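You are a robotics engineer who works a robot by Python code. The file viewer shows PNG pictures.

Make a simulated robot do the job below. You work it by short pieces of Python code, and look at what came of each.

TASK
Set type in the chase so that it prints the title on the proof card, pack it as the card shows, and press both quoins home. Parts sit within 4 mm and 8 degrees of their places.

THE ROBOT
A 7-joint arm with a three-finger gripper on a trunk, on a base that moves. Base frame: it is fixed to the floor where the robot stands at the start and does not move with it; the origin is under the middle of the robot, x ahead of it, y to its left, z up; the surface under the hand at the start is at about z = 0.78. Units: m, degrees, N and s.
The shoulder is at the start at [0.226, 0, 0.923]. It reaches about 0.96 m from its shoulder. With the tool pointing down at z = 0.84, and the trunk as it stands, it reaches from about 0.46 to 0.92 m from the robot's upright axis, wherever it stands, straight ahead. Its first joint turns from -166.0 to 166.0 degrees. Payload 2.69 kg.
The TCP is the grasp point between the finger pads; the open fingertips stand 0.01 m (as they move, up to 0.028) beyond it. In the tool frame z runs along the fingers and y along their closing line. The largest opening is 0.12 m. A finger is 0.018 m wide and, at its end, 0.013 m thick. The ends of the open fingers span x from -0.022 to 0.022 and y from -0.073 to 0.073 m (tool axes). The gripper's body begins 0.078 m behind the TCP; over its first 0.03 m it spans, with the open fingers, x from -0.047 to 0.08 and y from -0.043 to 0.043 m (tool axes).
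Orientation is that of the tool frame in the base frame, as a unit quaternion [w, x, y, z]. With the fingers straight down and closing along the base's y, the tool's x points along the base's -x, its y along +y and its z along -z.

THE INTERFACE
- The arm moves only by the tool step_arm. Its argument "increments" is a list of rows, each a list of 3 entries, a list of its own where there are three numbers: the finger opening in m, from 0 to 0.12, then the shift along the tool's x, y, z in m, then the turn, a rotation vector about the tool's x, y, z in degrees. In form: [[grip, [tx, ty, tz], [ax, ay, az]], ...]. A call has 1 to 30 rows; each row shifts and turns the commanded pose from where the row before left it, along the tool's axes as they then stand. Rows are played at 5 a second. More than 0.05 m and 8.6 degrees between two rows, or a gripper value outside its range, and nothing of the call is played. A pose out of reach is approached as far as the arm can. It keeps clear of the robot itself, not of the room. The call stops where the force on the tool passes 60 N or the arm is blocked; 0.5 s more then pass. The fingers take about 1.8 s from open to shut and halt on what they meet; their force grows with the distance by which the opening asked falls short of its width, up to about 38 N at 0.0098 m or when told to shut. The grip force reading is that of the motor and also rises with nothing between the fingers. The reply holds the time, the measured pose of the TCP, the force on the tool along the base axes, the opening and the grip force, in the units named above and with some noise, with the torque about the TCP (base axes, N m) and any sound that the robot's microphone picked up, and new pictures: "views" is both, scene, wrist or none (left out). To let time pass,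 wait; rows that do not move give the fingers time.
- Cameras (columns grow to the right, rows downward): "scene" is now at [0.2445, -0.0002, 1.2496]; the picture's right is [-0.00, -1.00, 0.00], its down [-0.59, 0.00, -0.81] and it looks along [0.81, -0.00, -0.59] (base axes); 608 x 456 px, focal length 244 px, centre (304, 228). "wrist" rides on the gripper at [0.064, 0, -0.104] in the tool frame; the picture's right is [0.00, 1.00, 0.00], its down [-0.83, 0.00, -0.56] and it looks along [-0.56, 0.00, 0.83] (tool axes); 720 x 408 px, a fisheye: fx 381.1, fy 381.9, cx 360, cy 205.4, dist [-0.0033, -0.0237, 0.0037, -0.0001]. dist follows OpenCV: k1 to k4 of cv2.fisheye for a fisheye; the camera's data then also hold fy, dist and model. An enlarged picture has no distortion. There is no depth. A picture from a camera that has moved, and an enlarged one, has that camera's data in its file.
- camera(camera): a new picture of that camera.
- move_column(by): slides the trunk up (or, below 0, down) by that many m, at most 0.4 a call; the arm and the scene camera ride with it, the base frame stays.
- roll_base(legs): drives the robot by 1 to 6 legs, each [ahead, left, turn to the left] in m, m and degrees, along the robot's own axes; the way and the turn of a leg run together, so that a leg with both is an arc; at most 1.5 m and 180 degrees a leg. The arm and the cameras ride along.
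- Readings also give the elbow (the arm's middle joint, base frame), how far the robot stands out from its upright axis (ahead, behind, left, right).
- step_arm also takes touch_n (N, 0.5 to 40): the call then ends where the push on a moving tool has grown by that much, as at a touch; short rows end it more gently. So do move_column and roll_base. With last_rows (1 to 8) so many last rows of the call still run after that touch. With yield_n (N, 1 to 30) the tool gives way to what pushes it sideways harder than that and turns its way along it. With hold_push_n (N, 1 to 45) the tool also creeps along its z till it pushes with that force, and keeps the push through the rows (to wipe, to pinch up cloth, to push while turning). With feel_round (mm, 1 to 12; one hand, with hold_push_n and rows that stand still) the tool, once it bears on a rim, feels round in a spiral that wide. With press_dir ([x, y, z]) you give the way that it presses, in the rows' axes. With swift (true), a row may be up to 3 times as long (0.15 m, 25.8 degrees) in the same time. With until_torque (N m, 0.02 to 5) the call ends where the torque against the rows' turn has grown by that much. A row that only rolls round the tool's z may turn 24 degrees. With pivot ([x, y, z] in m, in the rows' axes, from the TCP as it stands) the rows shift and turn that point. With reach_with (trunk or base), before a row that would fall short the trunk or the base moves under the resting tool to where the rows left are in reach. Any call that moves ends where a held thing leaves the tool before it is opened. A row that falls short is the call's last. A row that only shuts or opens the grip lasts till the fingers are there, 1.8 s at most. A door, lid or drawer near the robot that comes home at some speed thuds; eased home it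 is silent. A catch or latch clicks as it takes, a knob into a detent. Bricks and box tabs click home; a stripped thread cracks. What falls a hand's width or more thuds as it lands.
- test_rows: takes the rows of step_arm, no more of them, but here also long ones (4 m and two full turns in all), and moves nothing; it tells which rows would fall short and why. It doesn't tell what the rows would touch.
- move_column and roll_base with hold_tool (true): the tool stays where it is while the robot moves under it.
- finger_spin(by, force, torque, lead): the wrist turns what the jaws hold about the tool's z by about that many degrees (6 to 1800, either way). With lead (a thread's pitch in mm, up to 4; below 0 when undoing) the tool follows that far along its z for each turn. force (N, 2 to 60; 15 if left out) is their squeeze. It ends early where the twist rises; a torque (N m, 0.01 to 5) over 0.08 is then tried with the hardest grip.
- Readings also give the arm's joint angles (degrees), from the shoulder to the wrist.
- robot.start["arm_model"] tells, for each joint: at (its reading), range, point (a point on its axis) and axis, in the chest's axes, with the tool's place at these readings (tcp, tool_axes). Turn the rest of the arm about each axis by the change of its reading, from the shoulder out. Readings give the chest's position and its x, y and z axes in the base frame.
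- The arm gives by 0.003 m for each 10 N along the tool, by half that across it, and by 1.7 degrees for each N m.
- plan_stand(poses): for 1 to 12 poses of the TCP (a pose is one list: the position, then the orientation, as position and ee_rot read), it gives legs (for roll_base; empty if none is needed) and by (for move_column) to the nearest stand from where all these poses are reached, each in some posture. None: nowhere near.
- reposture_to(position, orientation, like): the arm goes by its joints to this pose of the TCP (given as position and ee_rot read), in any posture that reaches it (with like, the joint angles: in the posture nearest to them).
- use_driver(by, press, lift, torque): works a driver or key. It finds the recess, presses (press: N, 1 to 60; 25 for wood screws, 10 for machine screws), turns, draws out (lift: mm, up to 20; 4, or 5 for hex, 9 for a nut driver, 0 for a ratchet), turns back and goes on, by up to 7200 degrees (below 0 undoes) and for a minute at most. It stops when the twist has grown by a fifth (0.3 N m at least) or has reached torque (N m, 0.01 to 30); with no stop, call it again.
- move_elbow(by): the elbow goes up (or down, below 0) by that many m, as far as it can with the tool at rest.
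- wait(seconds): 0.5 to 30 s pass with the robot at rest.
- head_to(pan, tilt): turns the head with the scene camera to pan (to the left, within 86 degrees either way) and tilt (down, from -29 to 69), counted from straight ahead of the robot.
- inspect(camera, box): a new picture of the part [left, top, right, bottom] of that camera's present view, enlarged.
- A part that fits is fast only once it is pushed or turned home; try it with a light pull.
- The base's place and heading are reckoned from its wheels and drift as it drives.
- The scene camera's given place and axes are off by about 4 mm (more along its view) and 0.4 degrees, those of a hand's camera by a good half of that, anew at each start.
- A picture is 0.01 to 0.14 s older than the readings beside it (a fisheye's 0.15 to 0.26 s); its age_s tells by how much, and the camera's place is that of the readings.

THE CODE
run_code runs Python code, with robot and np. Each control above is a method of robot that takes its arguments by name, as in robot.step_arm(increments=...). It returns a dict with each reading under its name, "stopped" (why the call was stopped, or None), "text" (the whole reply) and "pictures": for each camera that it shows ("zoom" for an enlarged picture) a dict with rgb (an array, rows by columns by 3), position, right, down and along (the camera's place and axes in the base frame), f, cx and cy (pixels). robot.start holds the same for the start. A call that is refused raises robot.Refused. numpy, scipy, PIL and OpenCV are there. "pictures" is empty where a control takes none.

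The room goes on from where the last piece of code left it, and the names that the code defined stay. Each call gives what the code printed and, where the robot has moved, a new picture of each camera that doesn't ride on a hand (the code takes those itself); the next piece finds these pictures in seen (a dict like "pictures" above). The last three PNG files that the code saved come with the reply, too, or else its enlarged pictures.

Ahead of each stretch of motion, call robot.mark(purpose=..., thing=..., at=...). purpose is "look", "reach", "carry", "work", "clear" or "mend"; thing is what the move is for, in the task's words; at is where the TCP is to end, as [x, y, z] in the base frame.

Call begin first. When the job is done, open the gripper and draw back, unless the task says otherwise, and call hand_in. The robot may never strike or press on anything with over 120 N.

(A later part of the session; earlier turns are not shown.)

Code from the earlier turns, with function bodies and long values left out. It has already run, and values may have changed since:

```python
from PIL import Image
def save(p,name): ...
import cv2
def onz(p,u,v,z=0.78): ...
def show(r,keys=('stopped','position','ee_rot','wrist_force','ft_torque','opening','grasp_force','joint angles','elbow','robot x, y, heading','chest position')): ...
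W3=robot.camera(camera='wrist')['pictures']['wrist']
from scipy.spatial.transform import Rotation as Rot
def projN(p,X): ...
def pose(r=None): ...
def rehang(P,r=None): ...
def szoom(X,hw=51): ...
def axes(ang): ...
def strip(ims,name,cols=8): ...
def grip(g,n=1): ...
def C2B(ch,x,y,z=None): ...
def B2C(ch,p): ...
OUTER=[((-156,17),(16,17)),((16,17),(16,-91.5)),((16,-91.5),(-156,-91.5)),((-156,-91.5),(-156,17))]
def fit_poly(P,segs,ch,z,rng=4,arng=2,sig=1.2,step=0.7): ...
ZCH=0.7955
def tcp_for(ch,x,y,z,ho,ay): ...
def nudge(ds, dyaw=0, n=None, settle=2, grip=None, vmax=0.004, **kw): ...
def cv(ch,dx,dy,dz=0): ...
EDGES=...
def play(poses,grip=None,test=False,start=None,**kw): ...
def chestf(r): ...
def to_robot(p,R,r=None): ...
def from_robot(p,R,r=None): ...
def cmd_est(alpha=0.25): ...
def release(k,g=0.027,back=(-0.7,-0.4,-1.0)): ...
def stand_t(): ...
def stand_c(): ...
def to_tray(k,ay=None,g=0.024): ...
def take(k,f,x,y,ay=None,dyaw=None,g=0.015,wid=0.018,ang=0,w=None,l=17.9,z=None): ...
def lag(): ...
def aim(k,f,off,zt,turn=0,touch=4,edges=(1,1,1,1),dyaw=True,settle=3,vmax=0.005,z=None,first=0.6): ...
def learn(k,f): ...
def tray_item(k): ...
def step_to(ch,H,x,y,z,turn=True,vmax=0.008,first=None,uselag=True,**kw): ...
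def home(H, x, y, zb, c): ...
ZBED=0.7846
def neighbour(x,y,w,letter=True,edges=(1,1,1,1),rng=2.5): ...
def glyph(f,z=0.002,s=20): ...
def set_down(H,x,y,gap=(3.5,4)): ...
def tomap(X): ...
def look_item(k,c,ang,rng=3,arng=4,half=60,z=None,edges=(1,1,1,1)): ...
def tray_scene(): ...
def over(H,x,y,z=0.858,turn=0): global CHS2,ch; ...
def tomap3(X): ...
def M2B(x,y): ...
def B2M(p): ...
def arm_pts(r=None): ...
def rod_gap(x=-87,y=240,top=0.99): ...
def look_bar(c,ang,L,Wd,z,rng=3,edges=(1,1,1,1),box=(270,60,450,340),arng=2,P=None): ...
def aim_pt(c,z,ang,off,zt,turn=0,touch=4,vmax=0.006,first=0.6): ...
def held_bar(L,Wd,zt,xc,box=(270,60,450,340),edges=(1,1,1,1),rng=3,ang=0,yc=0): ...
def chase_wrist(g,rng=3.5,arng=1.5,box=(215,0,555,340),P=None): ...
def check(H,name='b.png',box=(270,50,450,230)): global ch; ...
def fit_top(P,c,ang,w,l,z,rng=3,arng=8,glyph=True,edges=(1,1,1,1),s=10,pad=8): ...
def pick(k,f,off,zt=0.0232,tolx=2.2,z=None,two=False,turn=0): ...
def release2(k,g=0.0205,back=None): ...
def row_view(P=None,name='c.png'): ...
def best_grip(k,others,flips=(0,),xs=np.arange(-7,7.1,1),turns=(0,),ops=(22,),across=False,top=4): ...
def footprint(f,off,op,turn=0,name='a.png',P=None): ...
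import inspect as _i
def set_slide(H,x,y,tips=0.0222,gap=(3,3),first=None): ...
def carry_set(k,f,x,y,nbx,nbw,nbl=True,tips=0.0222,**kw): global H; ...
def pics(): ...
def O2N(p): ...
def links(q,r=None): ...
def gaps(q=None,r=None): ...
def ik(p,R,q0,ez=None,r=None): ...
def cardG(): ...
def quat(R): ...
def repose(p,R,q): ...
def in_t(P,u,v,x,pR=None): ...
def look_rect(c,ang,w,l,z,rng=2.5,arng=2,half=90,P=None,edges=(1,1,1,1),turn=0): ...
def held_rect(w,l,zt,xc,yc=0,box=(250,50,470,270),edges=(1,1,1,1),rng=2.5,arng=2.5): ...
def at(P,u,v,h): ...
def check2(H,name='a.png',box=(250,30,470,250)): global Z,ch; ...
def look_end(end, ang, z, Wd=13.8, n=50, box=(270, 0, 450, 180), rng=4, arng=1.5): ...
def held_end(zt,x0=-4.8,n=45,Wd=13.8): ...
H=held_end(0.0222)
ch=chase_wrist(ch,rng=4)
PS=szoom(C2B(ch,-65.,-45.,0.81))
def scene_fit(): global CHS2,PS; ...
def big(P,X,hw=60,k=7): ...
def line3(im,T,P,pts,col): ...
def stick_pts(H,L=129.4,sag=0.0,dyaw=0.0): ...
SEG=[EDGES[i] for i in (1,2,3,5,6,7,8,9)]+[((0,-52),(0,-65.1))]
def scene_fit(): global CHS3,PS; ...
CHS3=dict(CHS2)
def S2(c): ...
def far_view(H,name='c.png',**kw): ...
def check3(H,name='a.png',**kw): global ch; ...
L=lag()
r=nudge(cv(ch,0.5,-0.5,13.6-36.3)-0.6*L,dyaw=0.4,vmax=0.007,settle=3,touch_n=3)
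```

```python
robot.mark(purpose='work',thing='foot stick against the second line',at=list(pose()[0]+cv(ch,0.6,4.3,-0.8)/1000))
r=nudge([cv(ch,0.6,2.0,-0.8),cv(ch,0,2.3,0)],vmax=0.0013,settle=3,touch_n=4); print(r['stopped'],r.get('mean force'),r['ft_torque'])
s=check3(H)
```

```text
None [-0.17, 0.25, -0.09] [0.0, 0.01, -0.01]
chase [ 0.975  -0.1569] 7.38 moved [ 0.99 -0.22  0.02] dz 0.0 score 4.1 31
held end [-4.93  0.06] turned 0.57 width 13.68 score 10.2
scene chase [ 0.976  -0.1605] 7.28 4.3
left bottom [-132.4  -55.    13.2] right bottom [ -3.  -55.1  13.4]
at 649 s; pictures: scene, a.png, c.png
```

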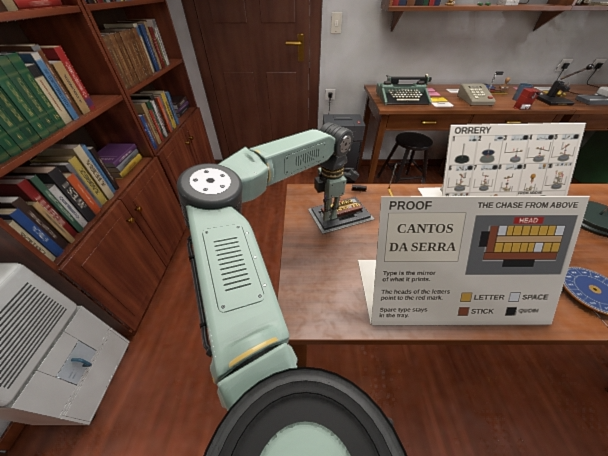

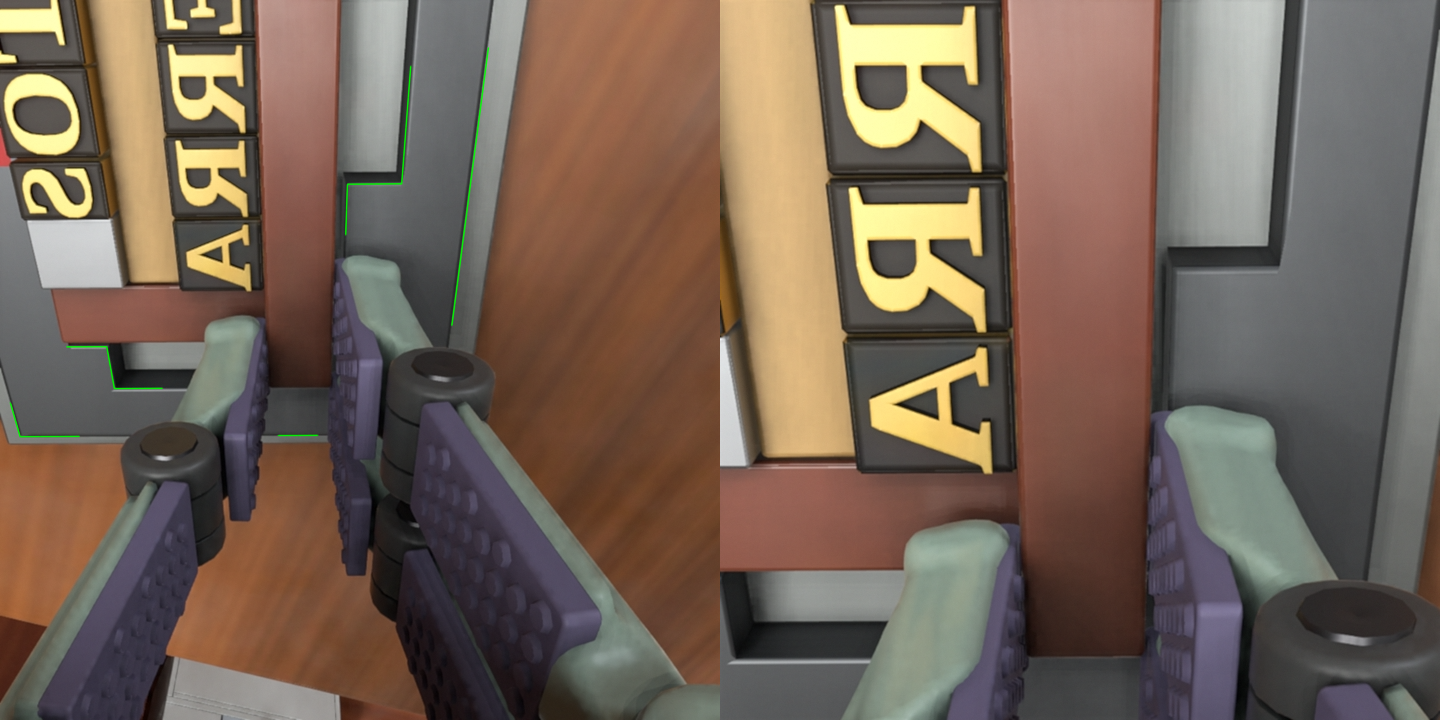

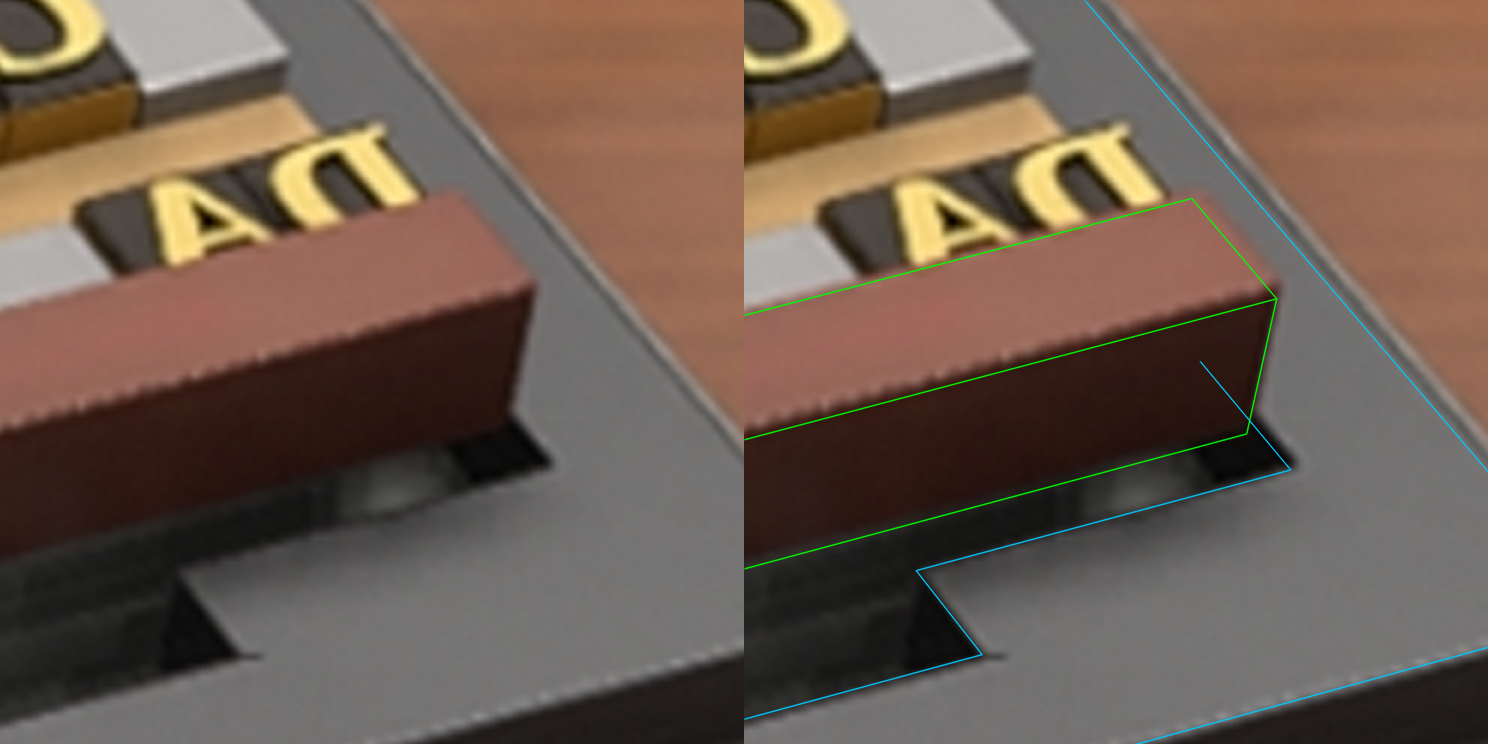

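```python
def tilt(steps,settle=3,**kw):
    # steps: (deg the far end goes down, pivot in the tool in mm, shift in chase axes in mm, rows)
    p,R=pose(); ps=[]
    for deg,pv,d,n in steps:
        pv=np.array(pv,float)/1000
        for i in range(n):
            w=p+R@pv+cv(ch,*d)/1000/n; R=R@Rot.from_euler('y',-deg/n,degrees=True).as_matrix(); p=w-R@pv; ps.append((p,R))
    r=play(ps+[ps[-1]]*settle,None,**kw); F=np.array(r.get('mean force',r['wrist_force'])); rt,up=axes(ch['ang'])
    print('stopped',r['stopped'],'| force right, head, up',np.round([F[:2]@rt,F[:2]@up,F[2]],1),r['ft_torque'],r['opening']); return r
robot.mark(purpose='carry',thing='foot stick to its place in the chase',at=list(tcp_for(ch,-129.6,-55.3,0.828,H['ho'],ch['ang']+179.4)))
PL=(-5.15,0,37.2); PR=(124.2,0,37.2)
r=tilt([(0.4,PL,(0,-1.1,-0.2),1),(2.0,PL,(0.6,0,-0.7),3)],touch_n=3); s=check3(H)
```

```text
stopped None | force right, head, up [ 0.3 -0.2 -0.6] [0.03, 0.01, -0.02] 0.0143
chase [ 0.9742 -0.1558] 7.4 moved [-1.6  -0.85  0.15] dz 0.8 score 3.89 32
held end [-4.92  0.05] turned 0.48 width 13.6 score 10.1
scene chase [ 0.9761 -0.1606] 7.27 4.41
left bottom [-130.6  -56.3   11.7] right bottom [ -1.3 -56.3   6.8]
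at 650 s; pictures: scene, a.png, c.png
```

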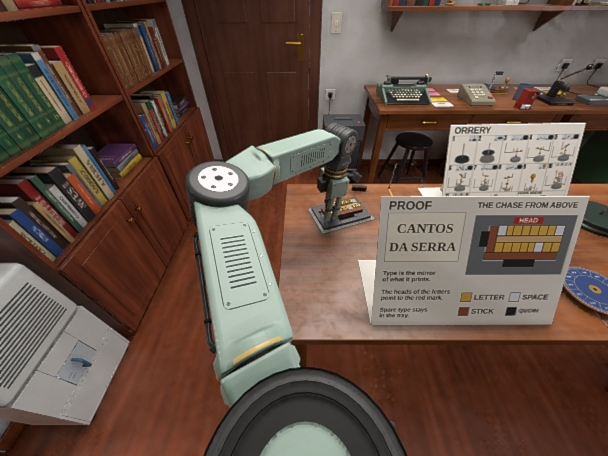

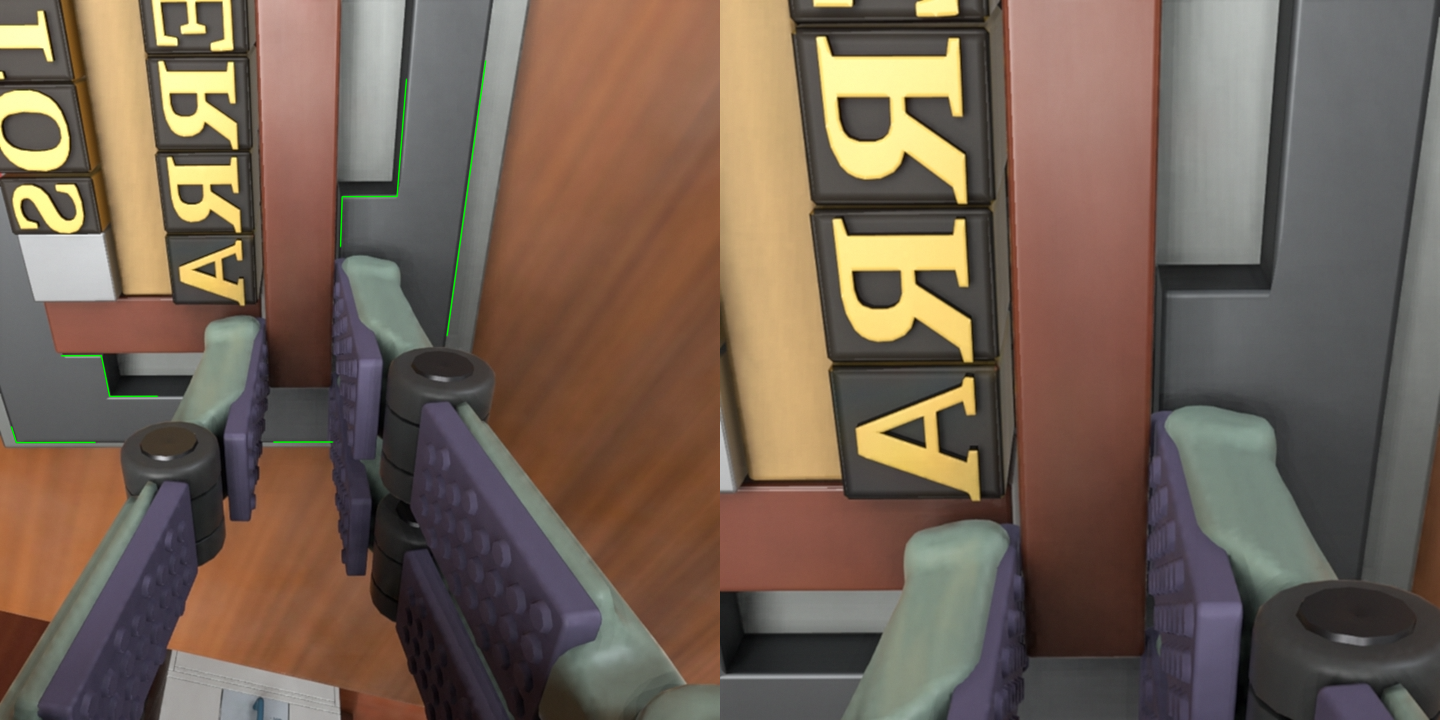

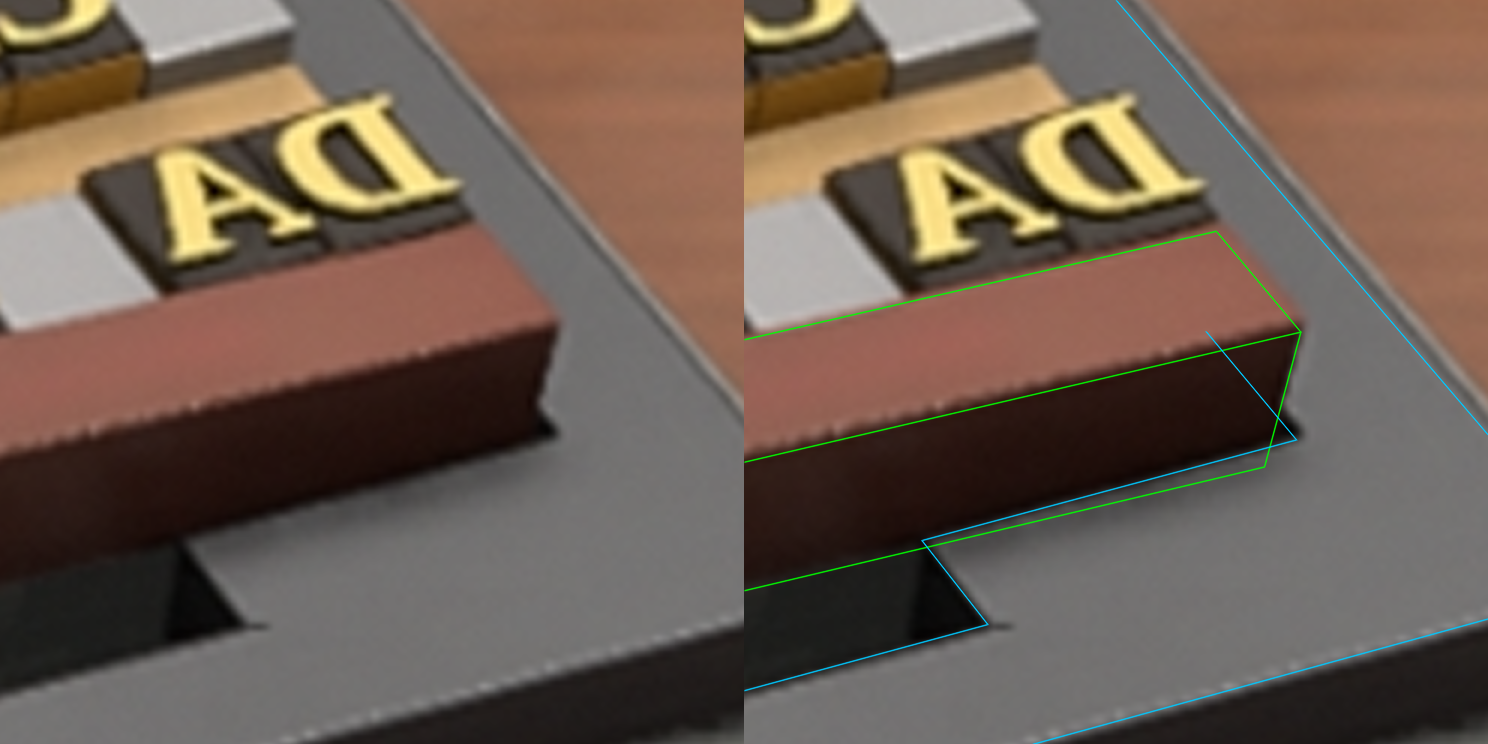

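```python
r=tilt([(0,PL,(1.7,0,0),3)],touch_n=2.5); s=check3(H)
```

```text
stopped None | force right, head, up [-0.3 -0.  -0. ] [0.04, -0.01, 0.01] 0.0143
chase [ 0.9753 -0.1572] 7.44 moved [ 1.26  0.89 -0.06] dz 0.4 score 3.79 30
held end [-4.93  0.07] turned 0.55 width 13.63 score 10.1
scene chase [ 0.9761 -0.1605] 7.32 4.34
left bottom [-129.5  -55.9   12.3] right bottom [ -0.2 -55.8   7.4]
at 652 s; pictures: scene, a.png, c.png
```

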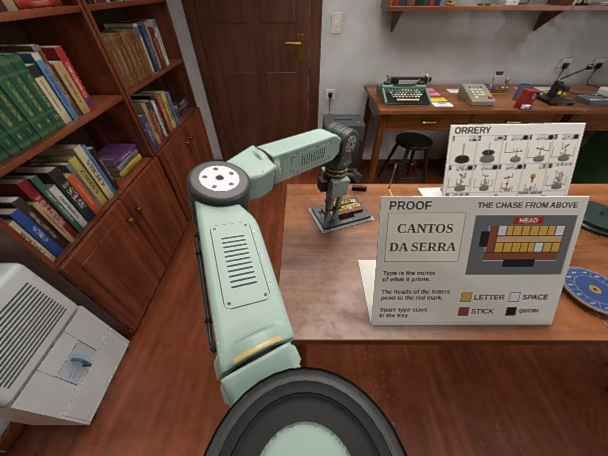

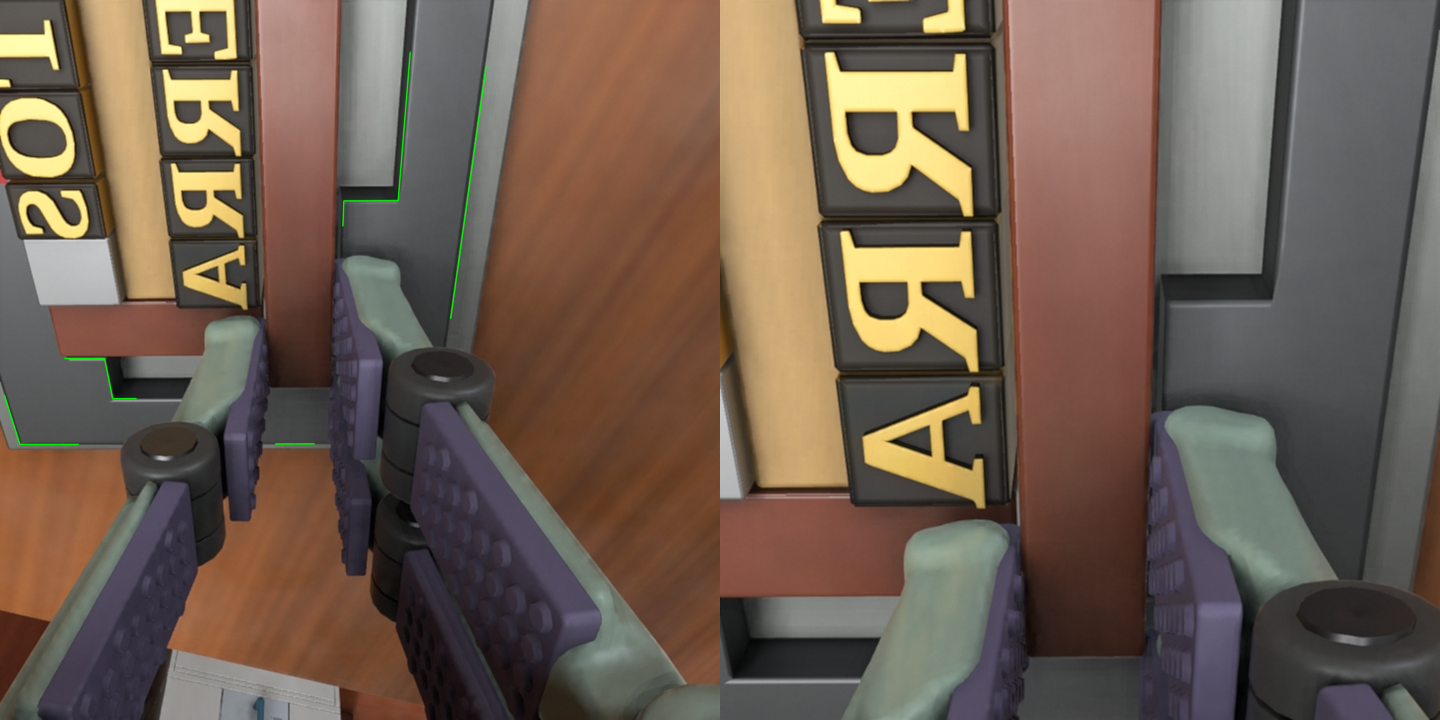

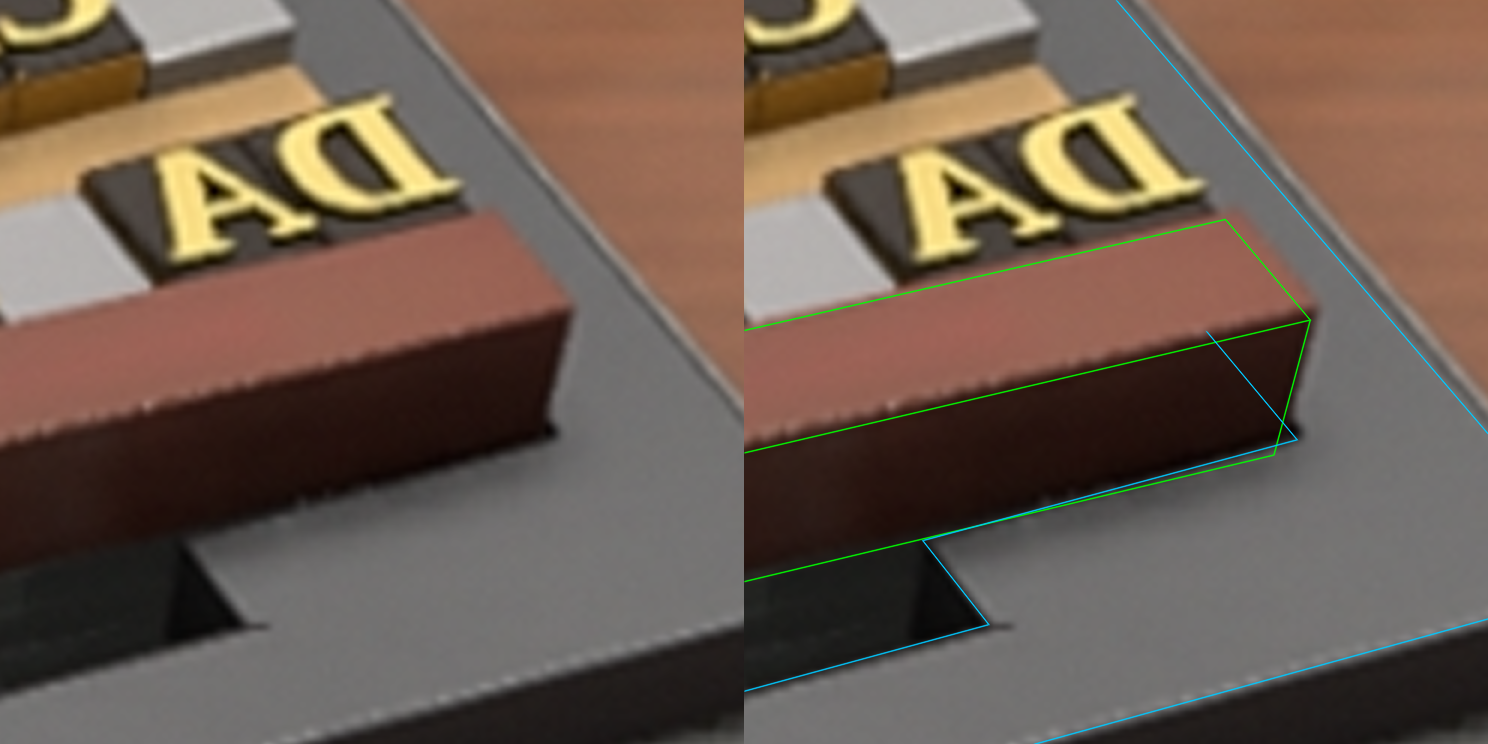

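```python
r=tilt([(-0.5,PR,(0.6,0,0),1),(-1.7,PR,(0.1,0,0),4)],touch_n=5); s=check3(H)
```

```text
stopped None | force right, head, up [-2.8  0.5  0. ] [0.11, -0.06, 0.09] 0.0143
chase [ 0.9745 -0.1575] 7.52 moved [ 0.25 -1.05  0.08] dz 0.0 score 3.9 30
held end [-4.91  0.05] turned 0.48 width 13.61 score 10.0
scene chase [ 0.9762 -0.1605] 7.33 4.29
left bottom [-129.3  -57.     7.9] right bottom [  0.1 -56.6   7.2]
at 653 s; pictures: scene, a.png, c.png
```

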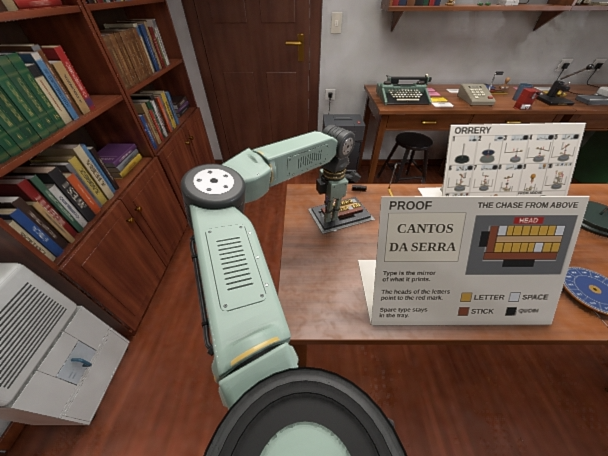

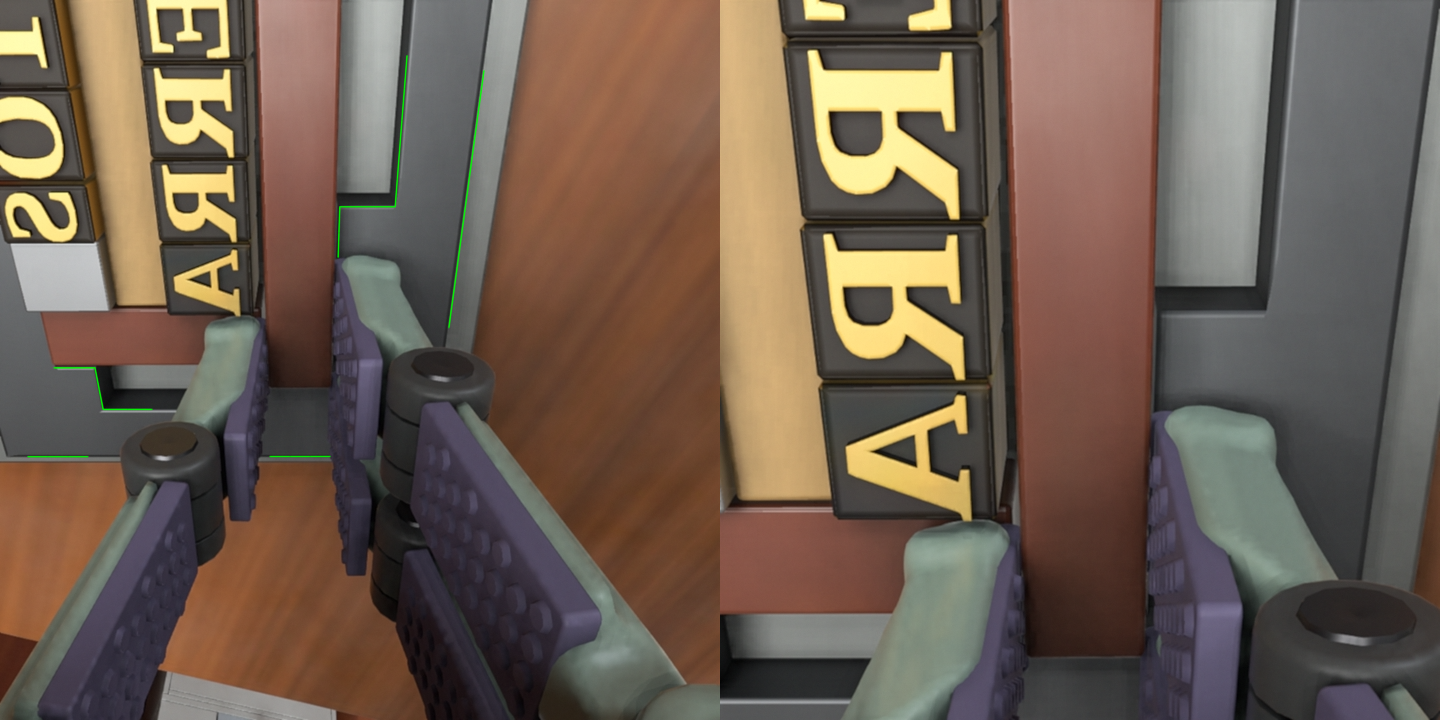

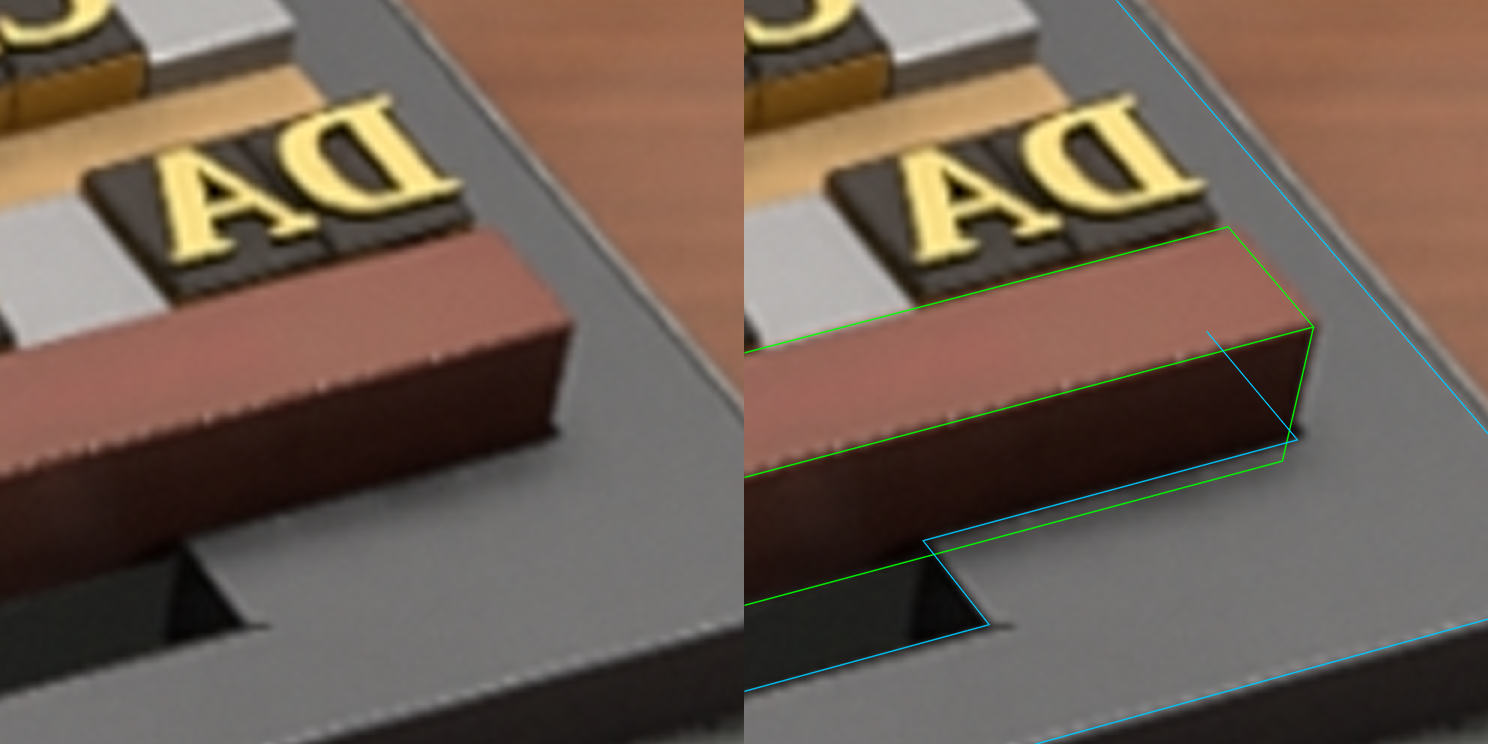

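```python
r=tilt([(0,PL,(-0.55,0.7,-1.0),1),(0,PL,(0,0.9,-0.6),1)],touch_n=5); s=check3(H)
```

```text
stopped stopped in row 4: the force on the tool changed by as much as was asked; the commanded pose now lies on the row's line, as far along as the tool got | force right, head, up [-3.5 -2.9  3.5] [0.05, -0.03, -0.01] 0.0143
chase [ 0.9751 -0.1565] 7.55 moved [-0.87  0.7   0.03] dz 0.0 score 4.04 28
held end [-4.92  0.06] turned 0.47 width 13.64 score 10.0
scene chase [ 0.9762 -0.1605] 7.33 4.34
left bottom [-129.3  -55.6    7.7] right bottom [  0.1 -55.7   7.3]
at 655 s; pictures: scene, a.png, c.png
```

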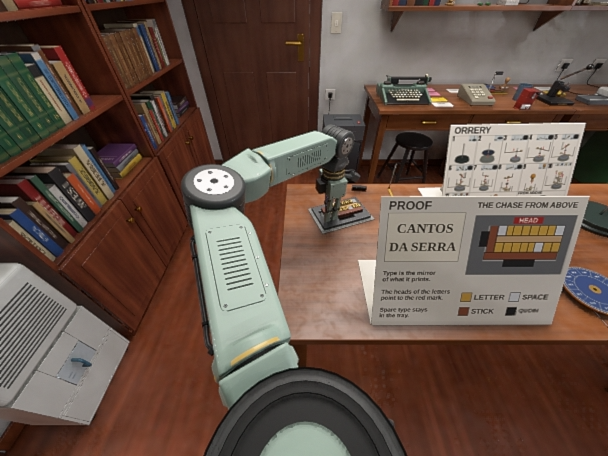

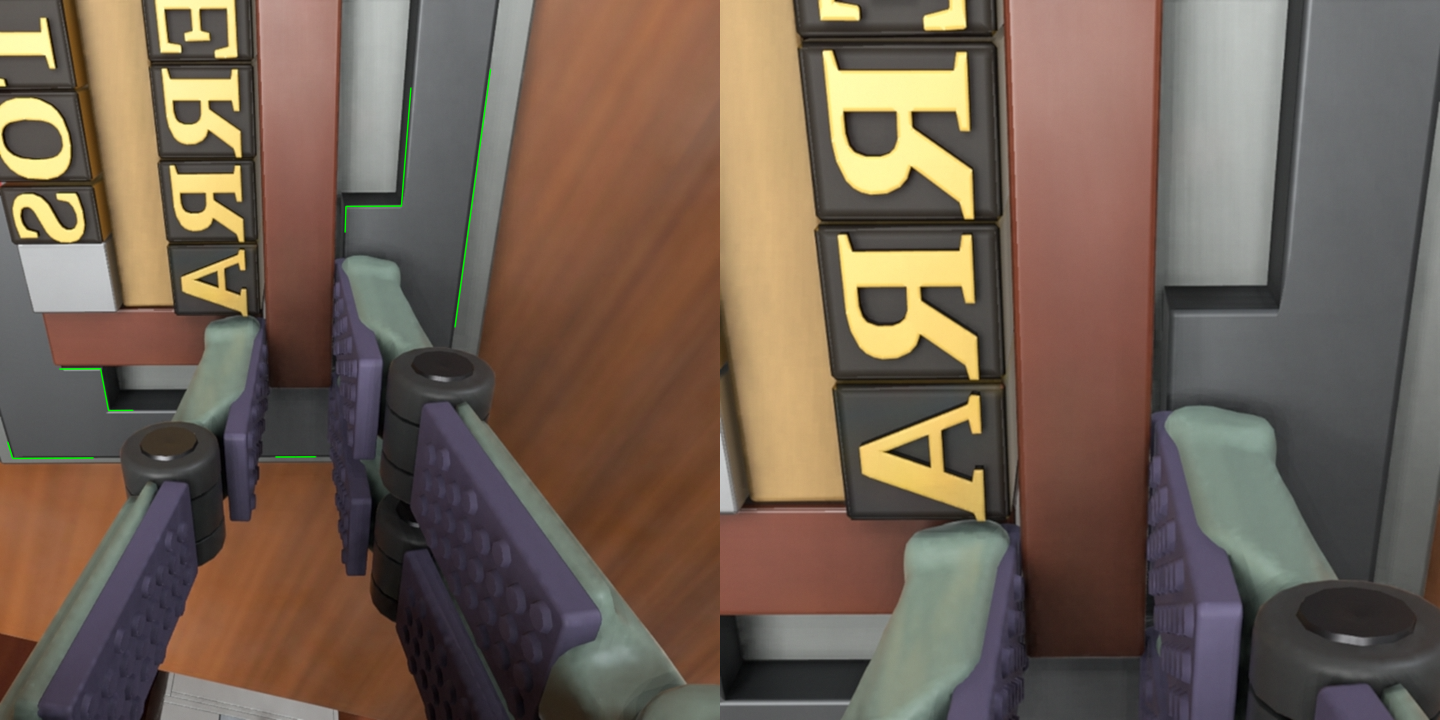

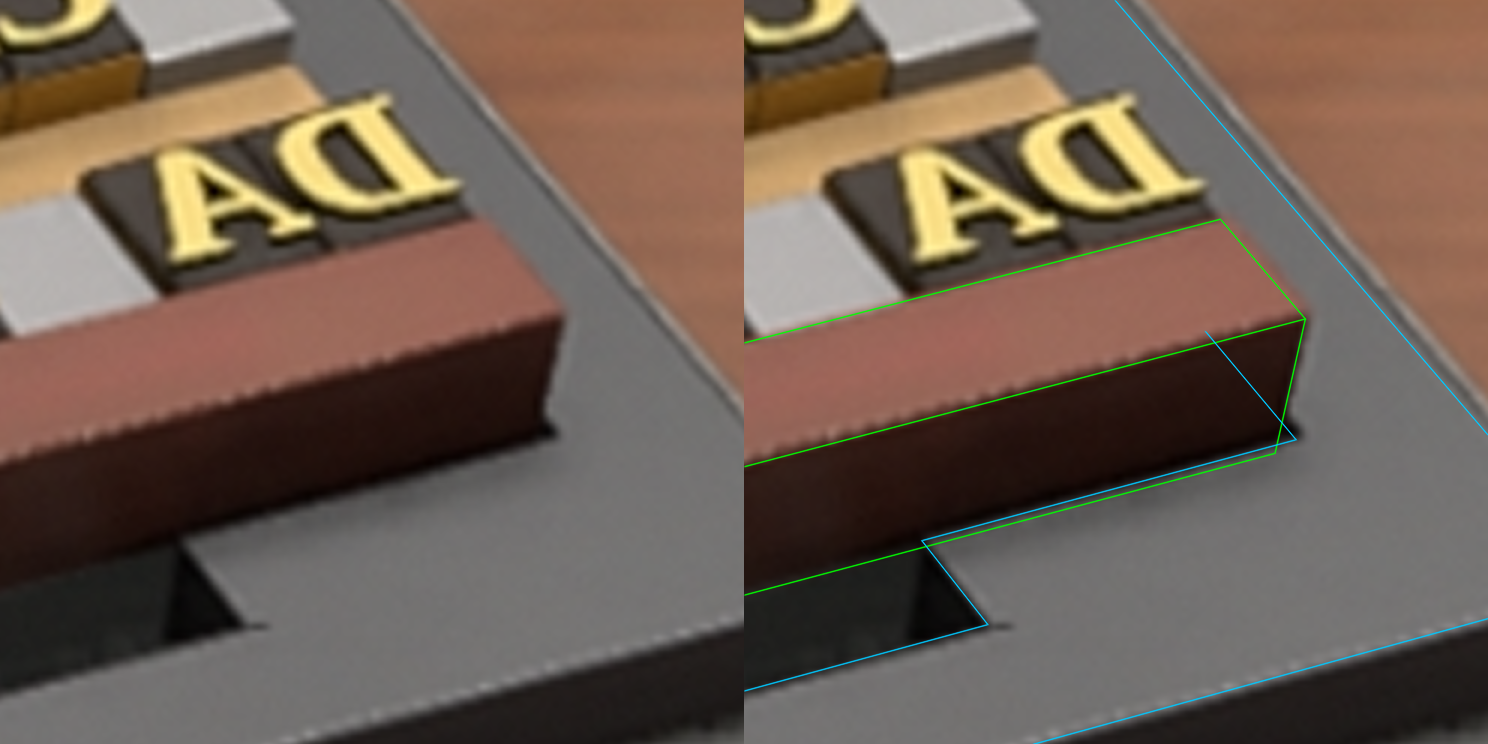

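```python
r=tilt([(0,PL,(-0.6,-0.3,0.9),1)],settle=2)
if np.linalg.norm(r.get('mean force',r['wrist_force']))<2.2:
    robot.mark(purpose='clear',thing='foot stick in the chase',at=list(pose()[0]+[0,0,0.08]))
    r=grip(0.0172,2); show(r,('wrist_force','opening'))
    Z=rehang(robot.inspect(camera='wrist',box=[250,20,470,240])['pictures']['zoom']); save(Z,'a.png')
    PS=szoom(C2B(CHS2,-65.,-45.,0.80),45); Image.fromarray(np.asarray(PS['rgb']).astype(np.uint8)[110:390,60:540]).resize((1200,700),Image.BICUBIC).save('c.png')
```

```text
stopped None | force right, head, up [-0.4 -0.2 -0. ] [0.02, -0.01, 0.01] 0.0143
wrist_force: [-1.1, -0.8, 1.6] | opening: 0.0171
at 656 s; pictures: scene, a.png, c.png
```

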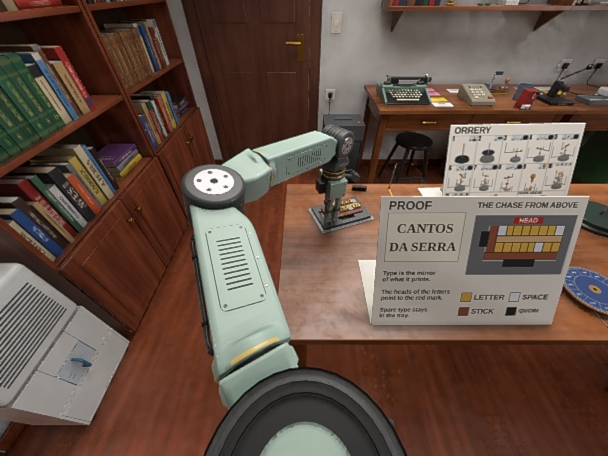

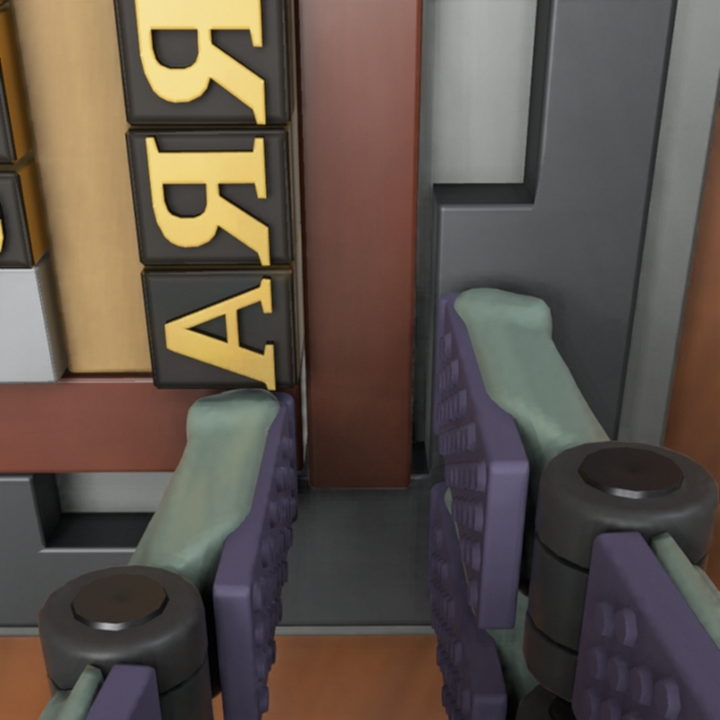

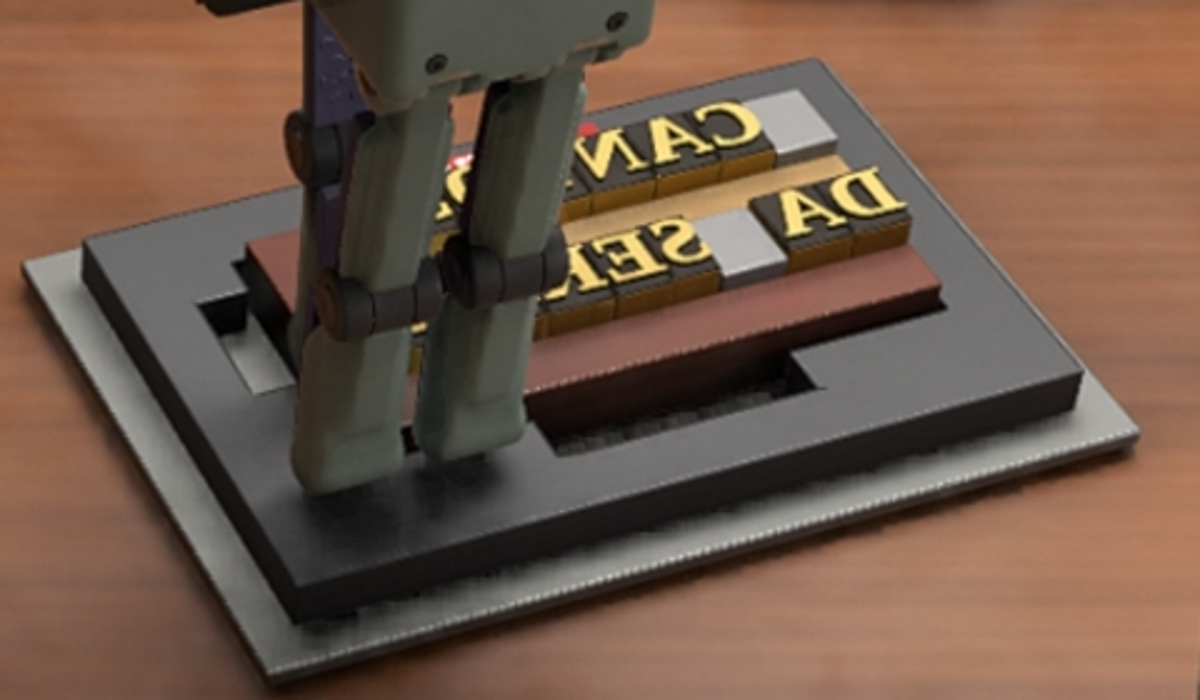

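```python
Q1=szoom(np.array([1.054,-0.2134,0.79]),16); save(Q1,'a.png')
out=[]
for n,p in pics():
    if n.startswith('seen'): continue
    out.append((n,np.round(p['position'],2).tolist(),round(p.get('f',0) or 0)))
print(len(out)); print(out)
print(M2B(-298,197),O2N([0.80,-0.635]),stand_t(),stand_c())
```

```text
65
[('P_r', [0.22, -0.06, 1.26], 244), ('Z', [0.91, -0.1, 0.93], 1107), ('S0', [0.24, -0.0, 1.25], 244), ('W0', [0.5, -0.08, 1.12], 381), ('P1', [0.18, -0.07, 1.34], 244), ('P2', [0.2, 0.06, 1.34], 244), ('P3', [0.24, 0.0, 1.35], 244), ('W1', [0.5, -0.08, 1.23], 381), ('P4', [0.39, 0.21, 1.35], 244), ('W2', [0.65, 0.09, 1.23], 381), ('Zs', [0.39, 0.21, 1.35], 1484), ('Zw', [0.65, 0.09, 1.23], 1533), ('Zw2', [0.65, 0.09, 1.23], 1737), ('Zc', [0.39, 0.21, 1.35], 1197), ('Zst', [0.39, 0.21, 1.35], 1484), ("H['P']", [0.61, 0.04, 0.92], 1254), ('P5', [0.28, -0.65, 1.35], 244), ('W3', [0.54, -0.76, 1.23], 381), ('Zt', [0.28, -0.65, 1.35], 1325), ('Zw3', [0.54, -0.76, 1.23], 1088), ('Zr', [0.28, -0.65, 1.35], 1237), ("ST['after']", [0.39, 0.16, 1.35], 1455), ('W4', [0.63, -0.92, 1.0], 381), ('Zw4', [0.63, -0.92, 1.0], 1008), ('Sc', [0.39, 0.16, 1.35], 244), ('Zs4', [0.28, -0.65, 1.34], 1427), ('Za', [0.63, -0.92, 1.0], 1443), ('Zb', [0.63, -0.92, 1.0], 2004), ('Zc2', [0.63, -0.92, 1.0], 1951), ("f['P']", [0.61, 0.04, 0.92], 1319), ('Zh', [0.63, -0.92, 1.0], 1634), ('Zall', [0.63, -0.92, 1.0], 851), ('Zg', [0.7, -0.91, 1.22], 1870), ('Zs5', [0.28, -0.65, 1.34], 1455), ('Gt', [0.06, -0.0, -0.1], 1602), ('Zs6', [0.4, 0.19, 1.35], 1455), ('W6', [1.01, -0.12, 0.97], 381), ('Z6', [1.01, -0.12, 0.97], 838), ('Zs7', [0.4, 0.19, 1.35], 1446), ("ch['P']", [0.91, -0.1, 0.93], 660), ('Z7', [1.01, -0.13, 0.94], 1602), ('Z8', [1.0, -0.12, 0.94], 1602), ('Zs8', [0.4, 0.19, 1.35], 1446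), ('Z9', [1.01, -0.12, 0.94], 1602), ('Z10', [1.01, -0.12, 0.94], 1602), ('Z11', [1.01, -0.12, 0.98], 2082), ('Pold', [0.28, -0.64, 1.35], 1124), ('Wx', [0.41, -0.82, 0.95], 1128), ('Pa', [0.28, -0.64, 1.35], 1455), ('Wa', [0.58, -1.01, 0.95], 1714), ('Pb', [0.28, -0.64, 1.35], 1455), ('Wb', [0.58, -1.01, 0.95], 1714), ("H1['P']", [0.58, -1.0, 0.93], 2202), ("H2['P']", [0.7, -0.91, 1.22], 2202), ('Pn', [1.0, -0.11, 0.96], 2004), ('Zs9', [0.39, 0.19, 1.35], 1455), ('Zr2', [0.21, -1.03, 1.34], 1455), ('W7', [0.9, -1.05, 0.97], 381), ('Pz', [0.9, -1.05, 0.97], 995), ('Pq', [0.42, 0.14, 1.34], 1446), ('Wp', [0.78, -0.34, 0.99], 381), ('Z2', [0.78, -0.34, 0.99], 1406), ('PS', [0.35, 0.17, 1.35], 1637), ("Hn['P']", [0.91, -0.1, 0.96], 1254), ('Q1', [0.35, 0.17, 1.35], 3906)]
[ 0.7126 -0.6816] [ 0.7067 -0.707 ] (np.float64(-0.04010405659221994), np.float64(-0.5759150944500704), np.float64(-14.65)) (np.float64(0.17504653377159685), np.float64(0.24036015933141253), np.float64(-14.66757674093558))
at 656 s; pictures: a.png
```

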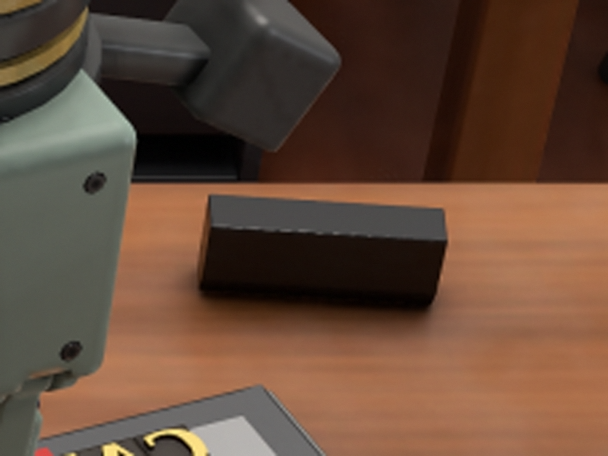

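```python
def bright(P,g=0.45): return (255*(np.asarray(P['rgb']).astype(float)/255)**g).astype(np.uint8)
Image.fromarray(bright(Q1)[150:350,150:500]).resize((1400,800),Image.BICUBIC).save('a.png')
for zt in (0.794,0.797,0.80):
    cs=np.array([onz(Q1,u,v,zt)[:2] for u,v in ((208,195),(445,208),(447,240),(210,227))]); print(zt,cs.mean(0),np.linalg.norm(cs[0]-cs[1]),np.linalg.norm(cs[1]-cs[2]),np.degrees(np.arctan2(*(cs[1]-cs[0])[::-1]))+90,'front bottom',onz(Q1,433,305,0.779)[:2]-cs[2])
ims=[]
for n in ('Pold','Zr2','Zr','Pz','W7','W3','P5','W4','Zs4'):
    p=globals()[n]; u,v=projN(p,np.array([0.80,-0.635,0.79])); h,w=np.asarray(p['rgb']).shape[:2]; print(n,round(float(u)),round(float(v)),(w,h))
Image.fromarray(bright(W3,0.6)[155:200,455:510]).resize((990,810),Image.BICUBIC).save('b.png')
```

```text
0.794 [ 1.0556 -0.2164] 0.056845090727431706 0.013247324321178781 -19.001107379934965 front bottom [-0.0051  0.0029]
0.797 [ 1.0518 -0.2142] 0.05653648545746734 0.013175406165254772 -19.00110737993505 front bottom [-0.0013  0.0007]
0.8 [ 1.0479 -0.2121] 0.056227880187503 0.013103488009331156 -19.00110737993488 front bottom [ 0.0024 -0.0016]
Pold -205 -5 (608, 456)
Zr2 -336 420 (608, 456)
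Zr 86 344 (608, 456)
Pz 653 1031 (720, 720)
W7 457 422 (720, 408)
W3 476 176 (720, 408)
P5 279 238 (608, 456)
W4 230 343 (720, 408)
Zs4 -240 209 (608, 456)
at 656 s; pictures: a.png, b.png
```

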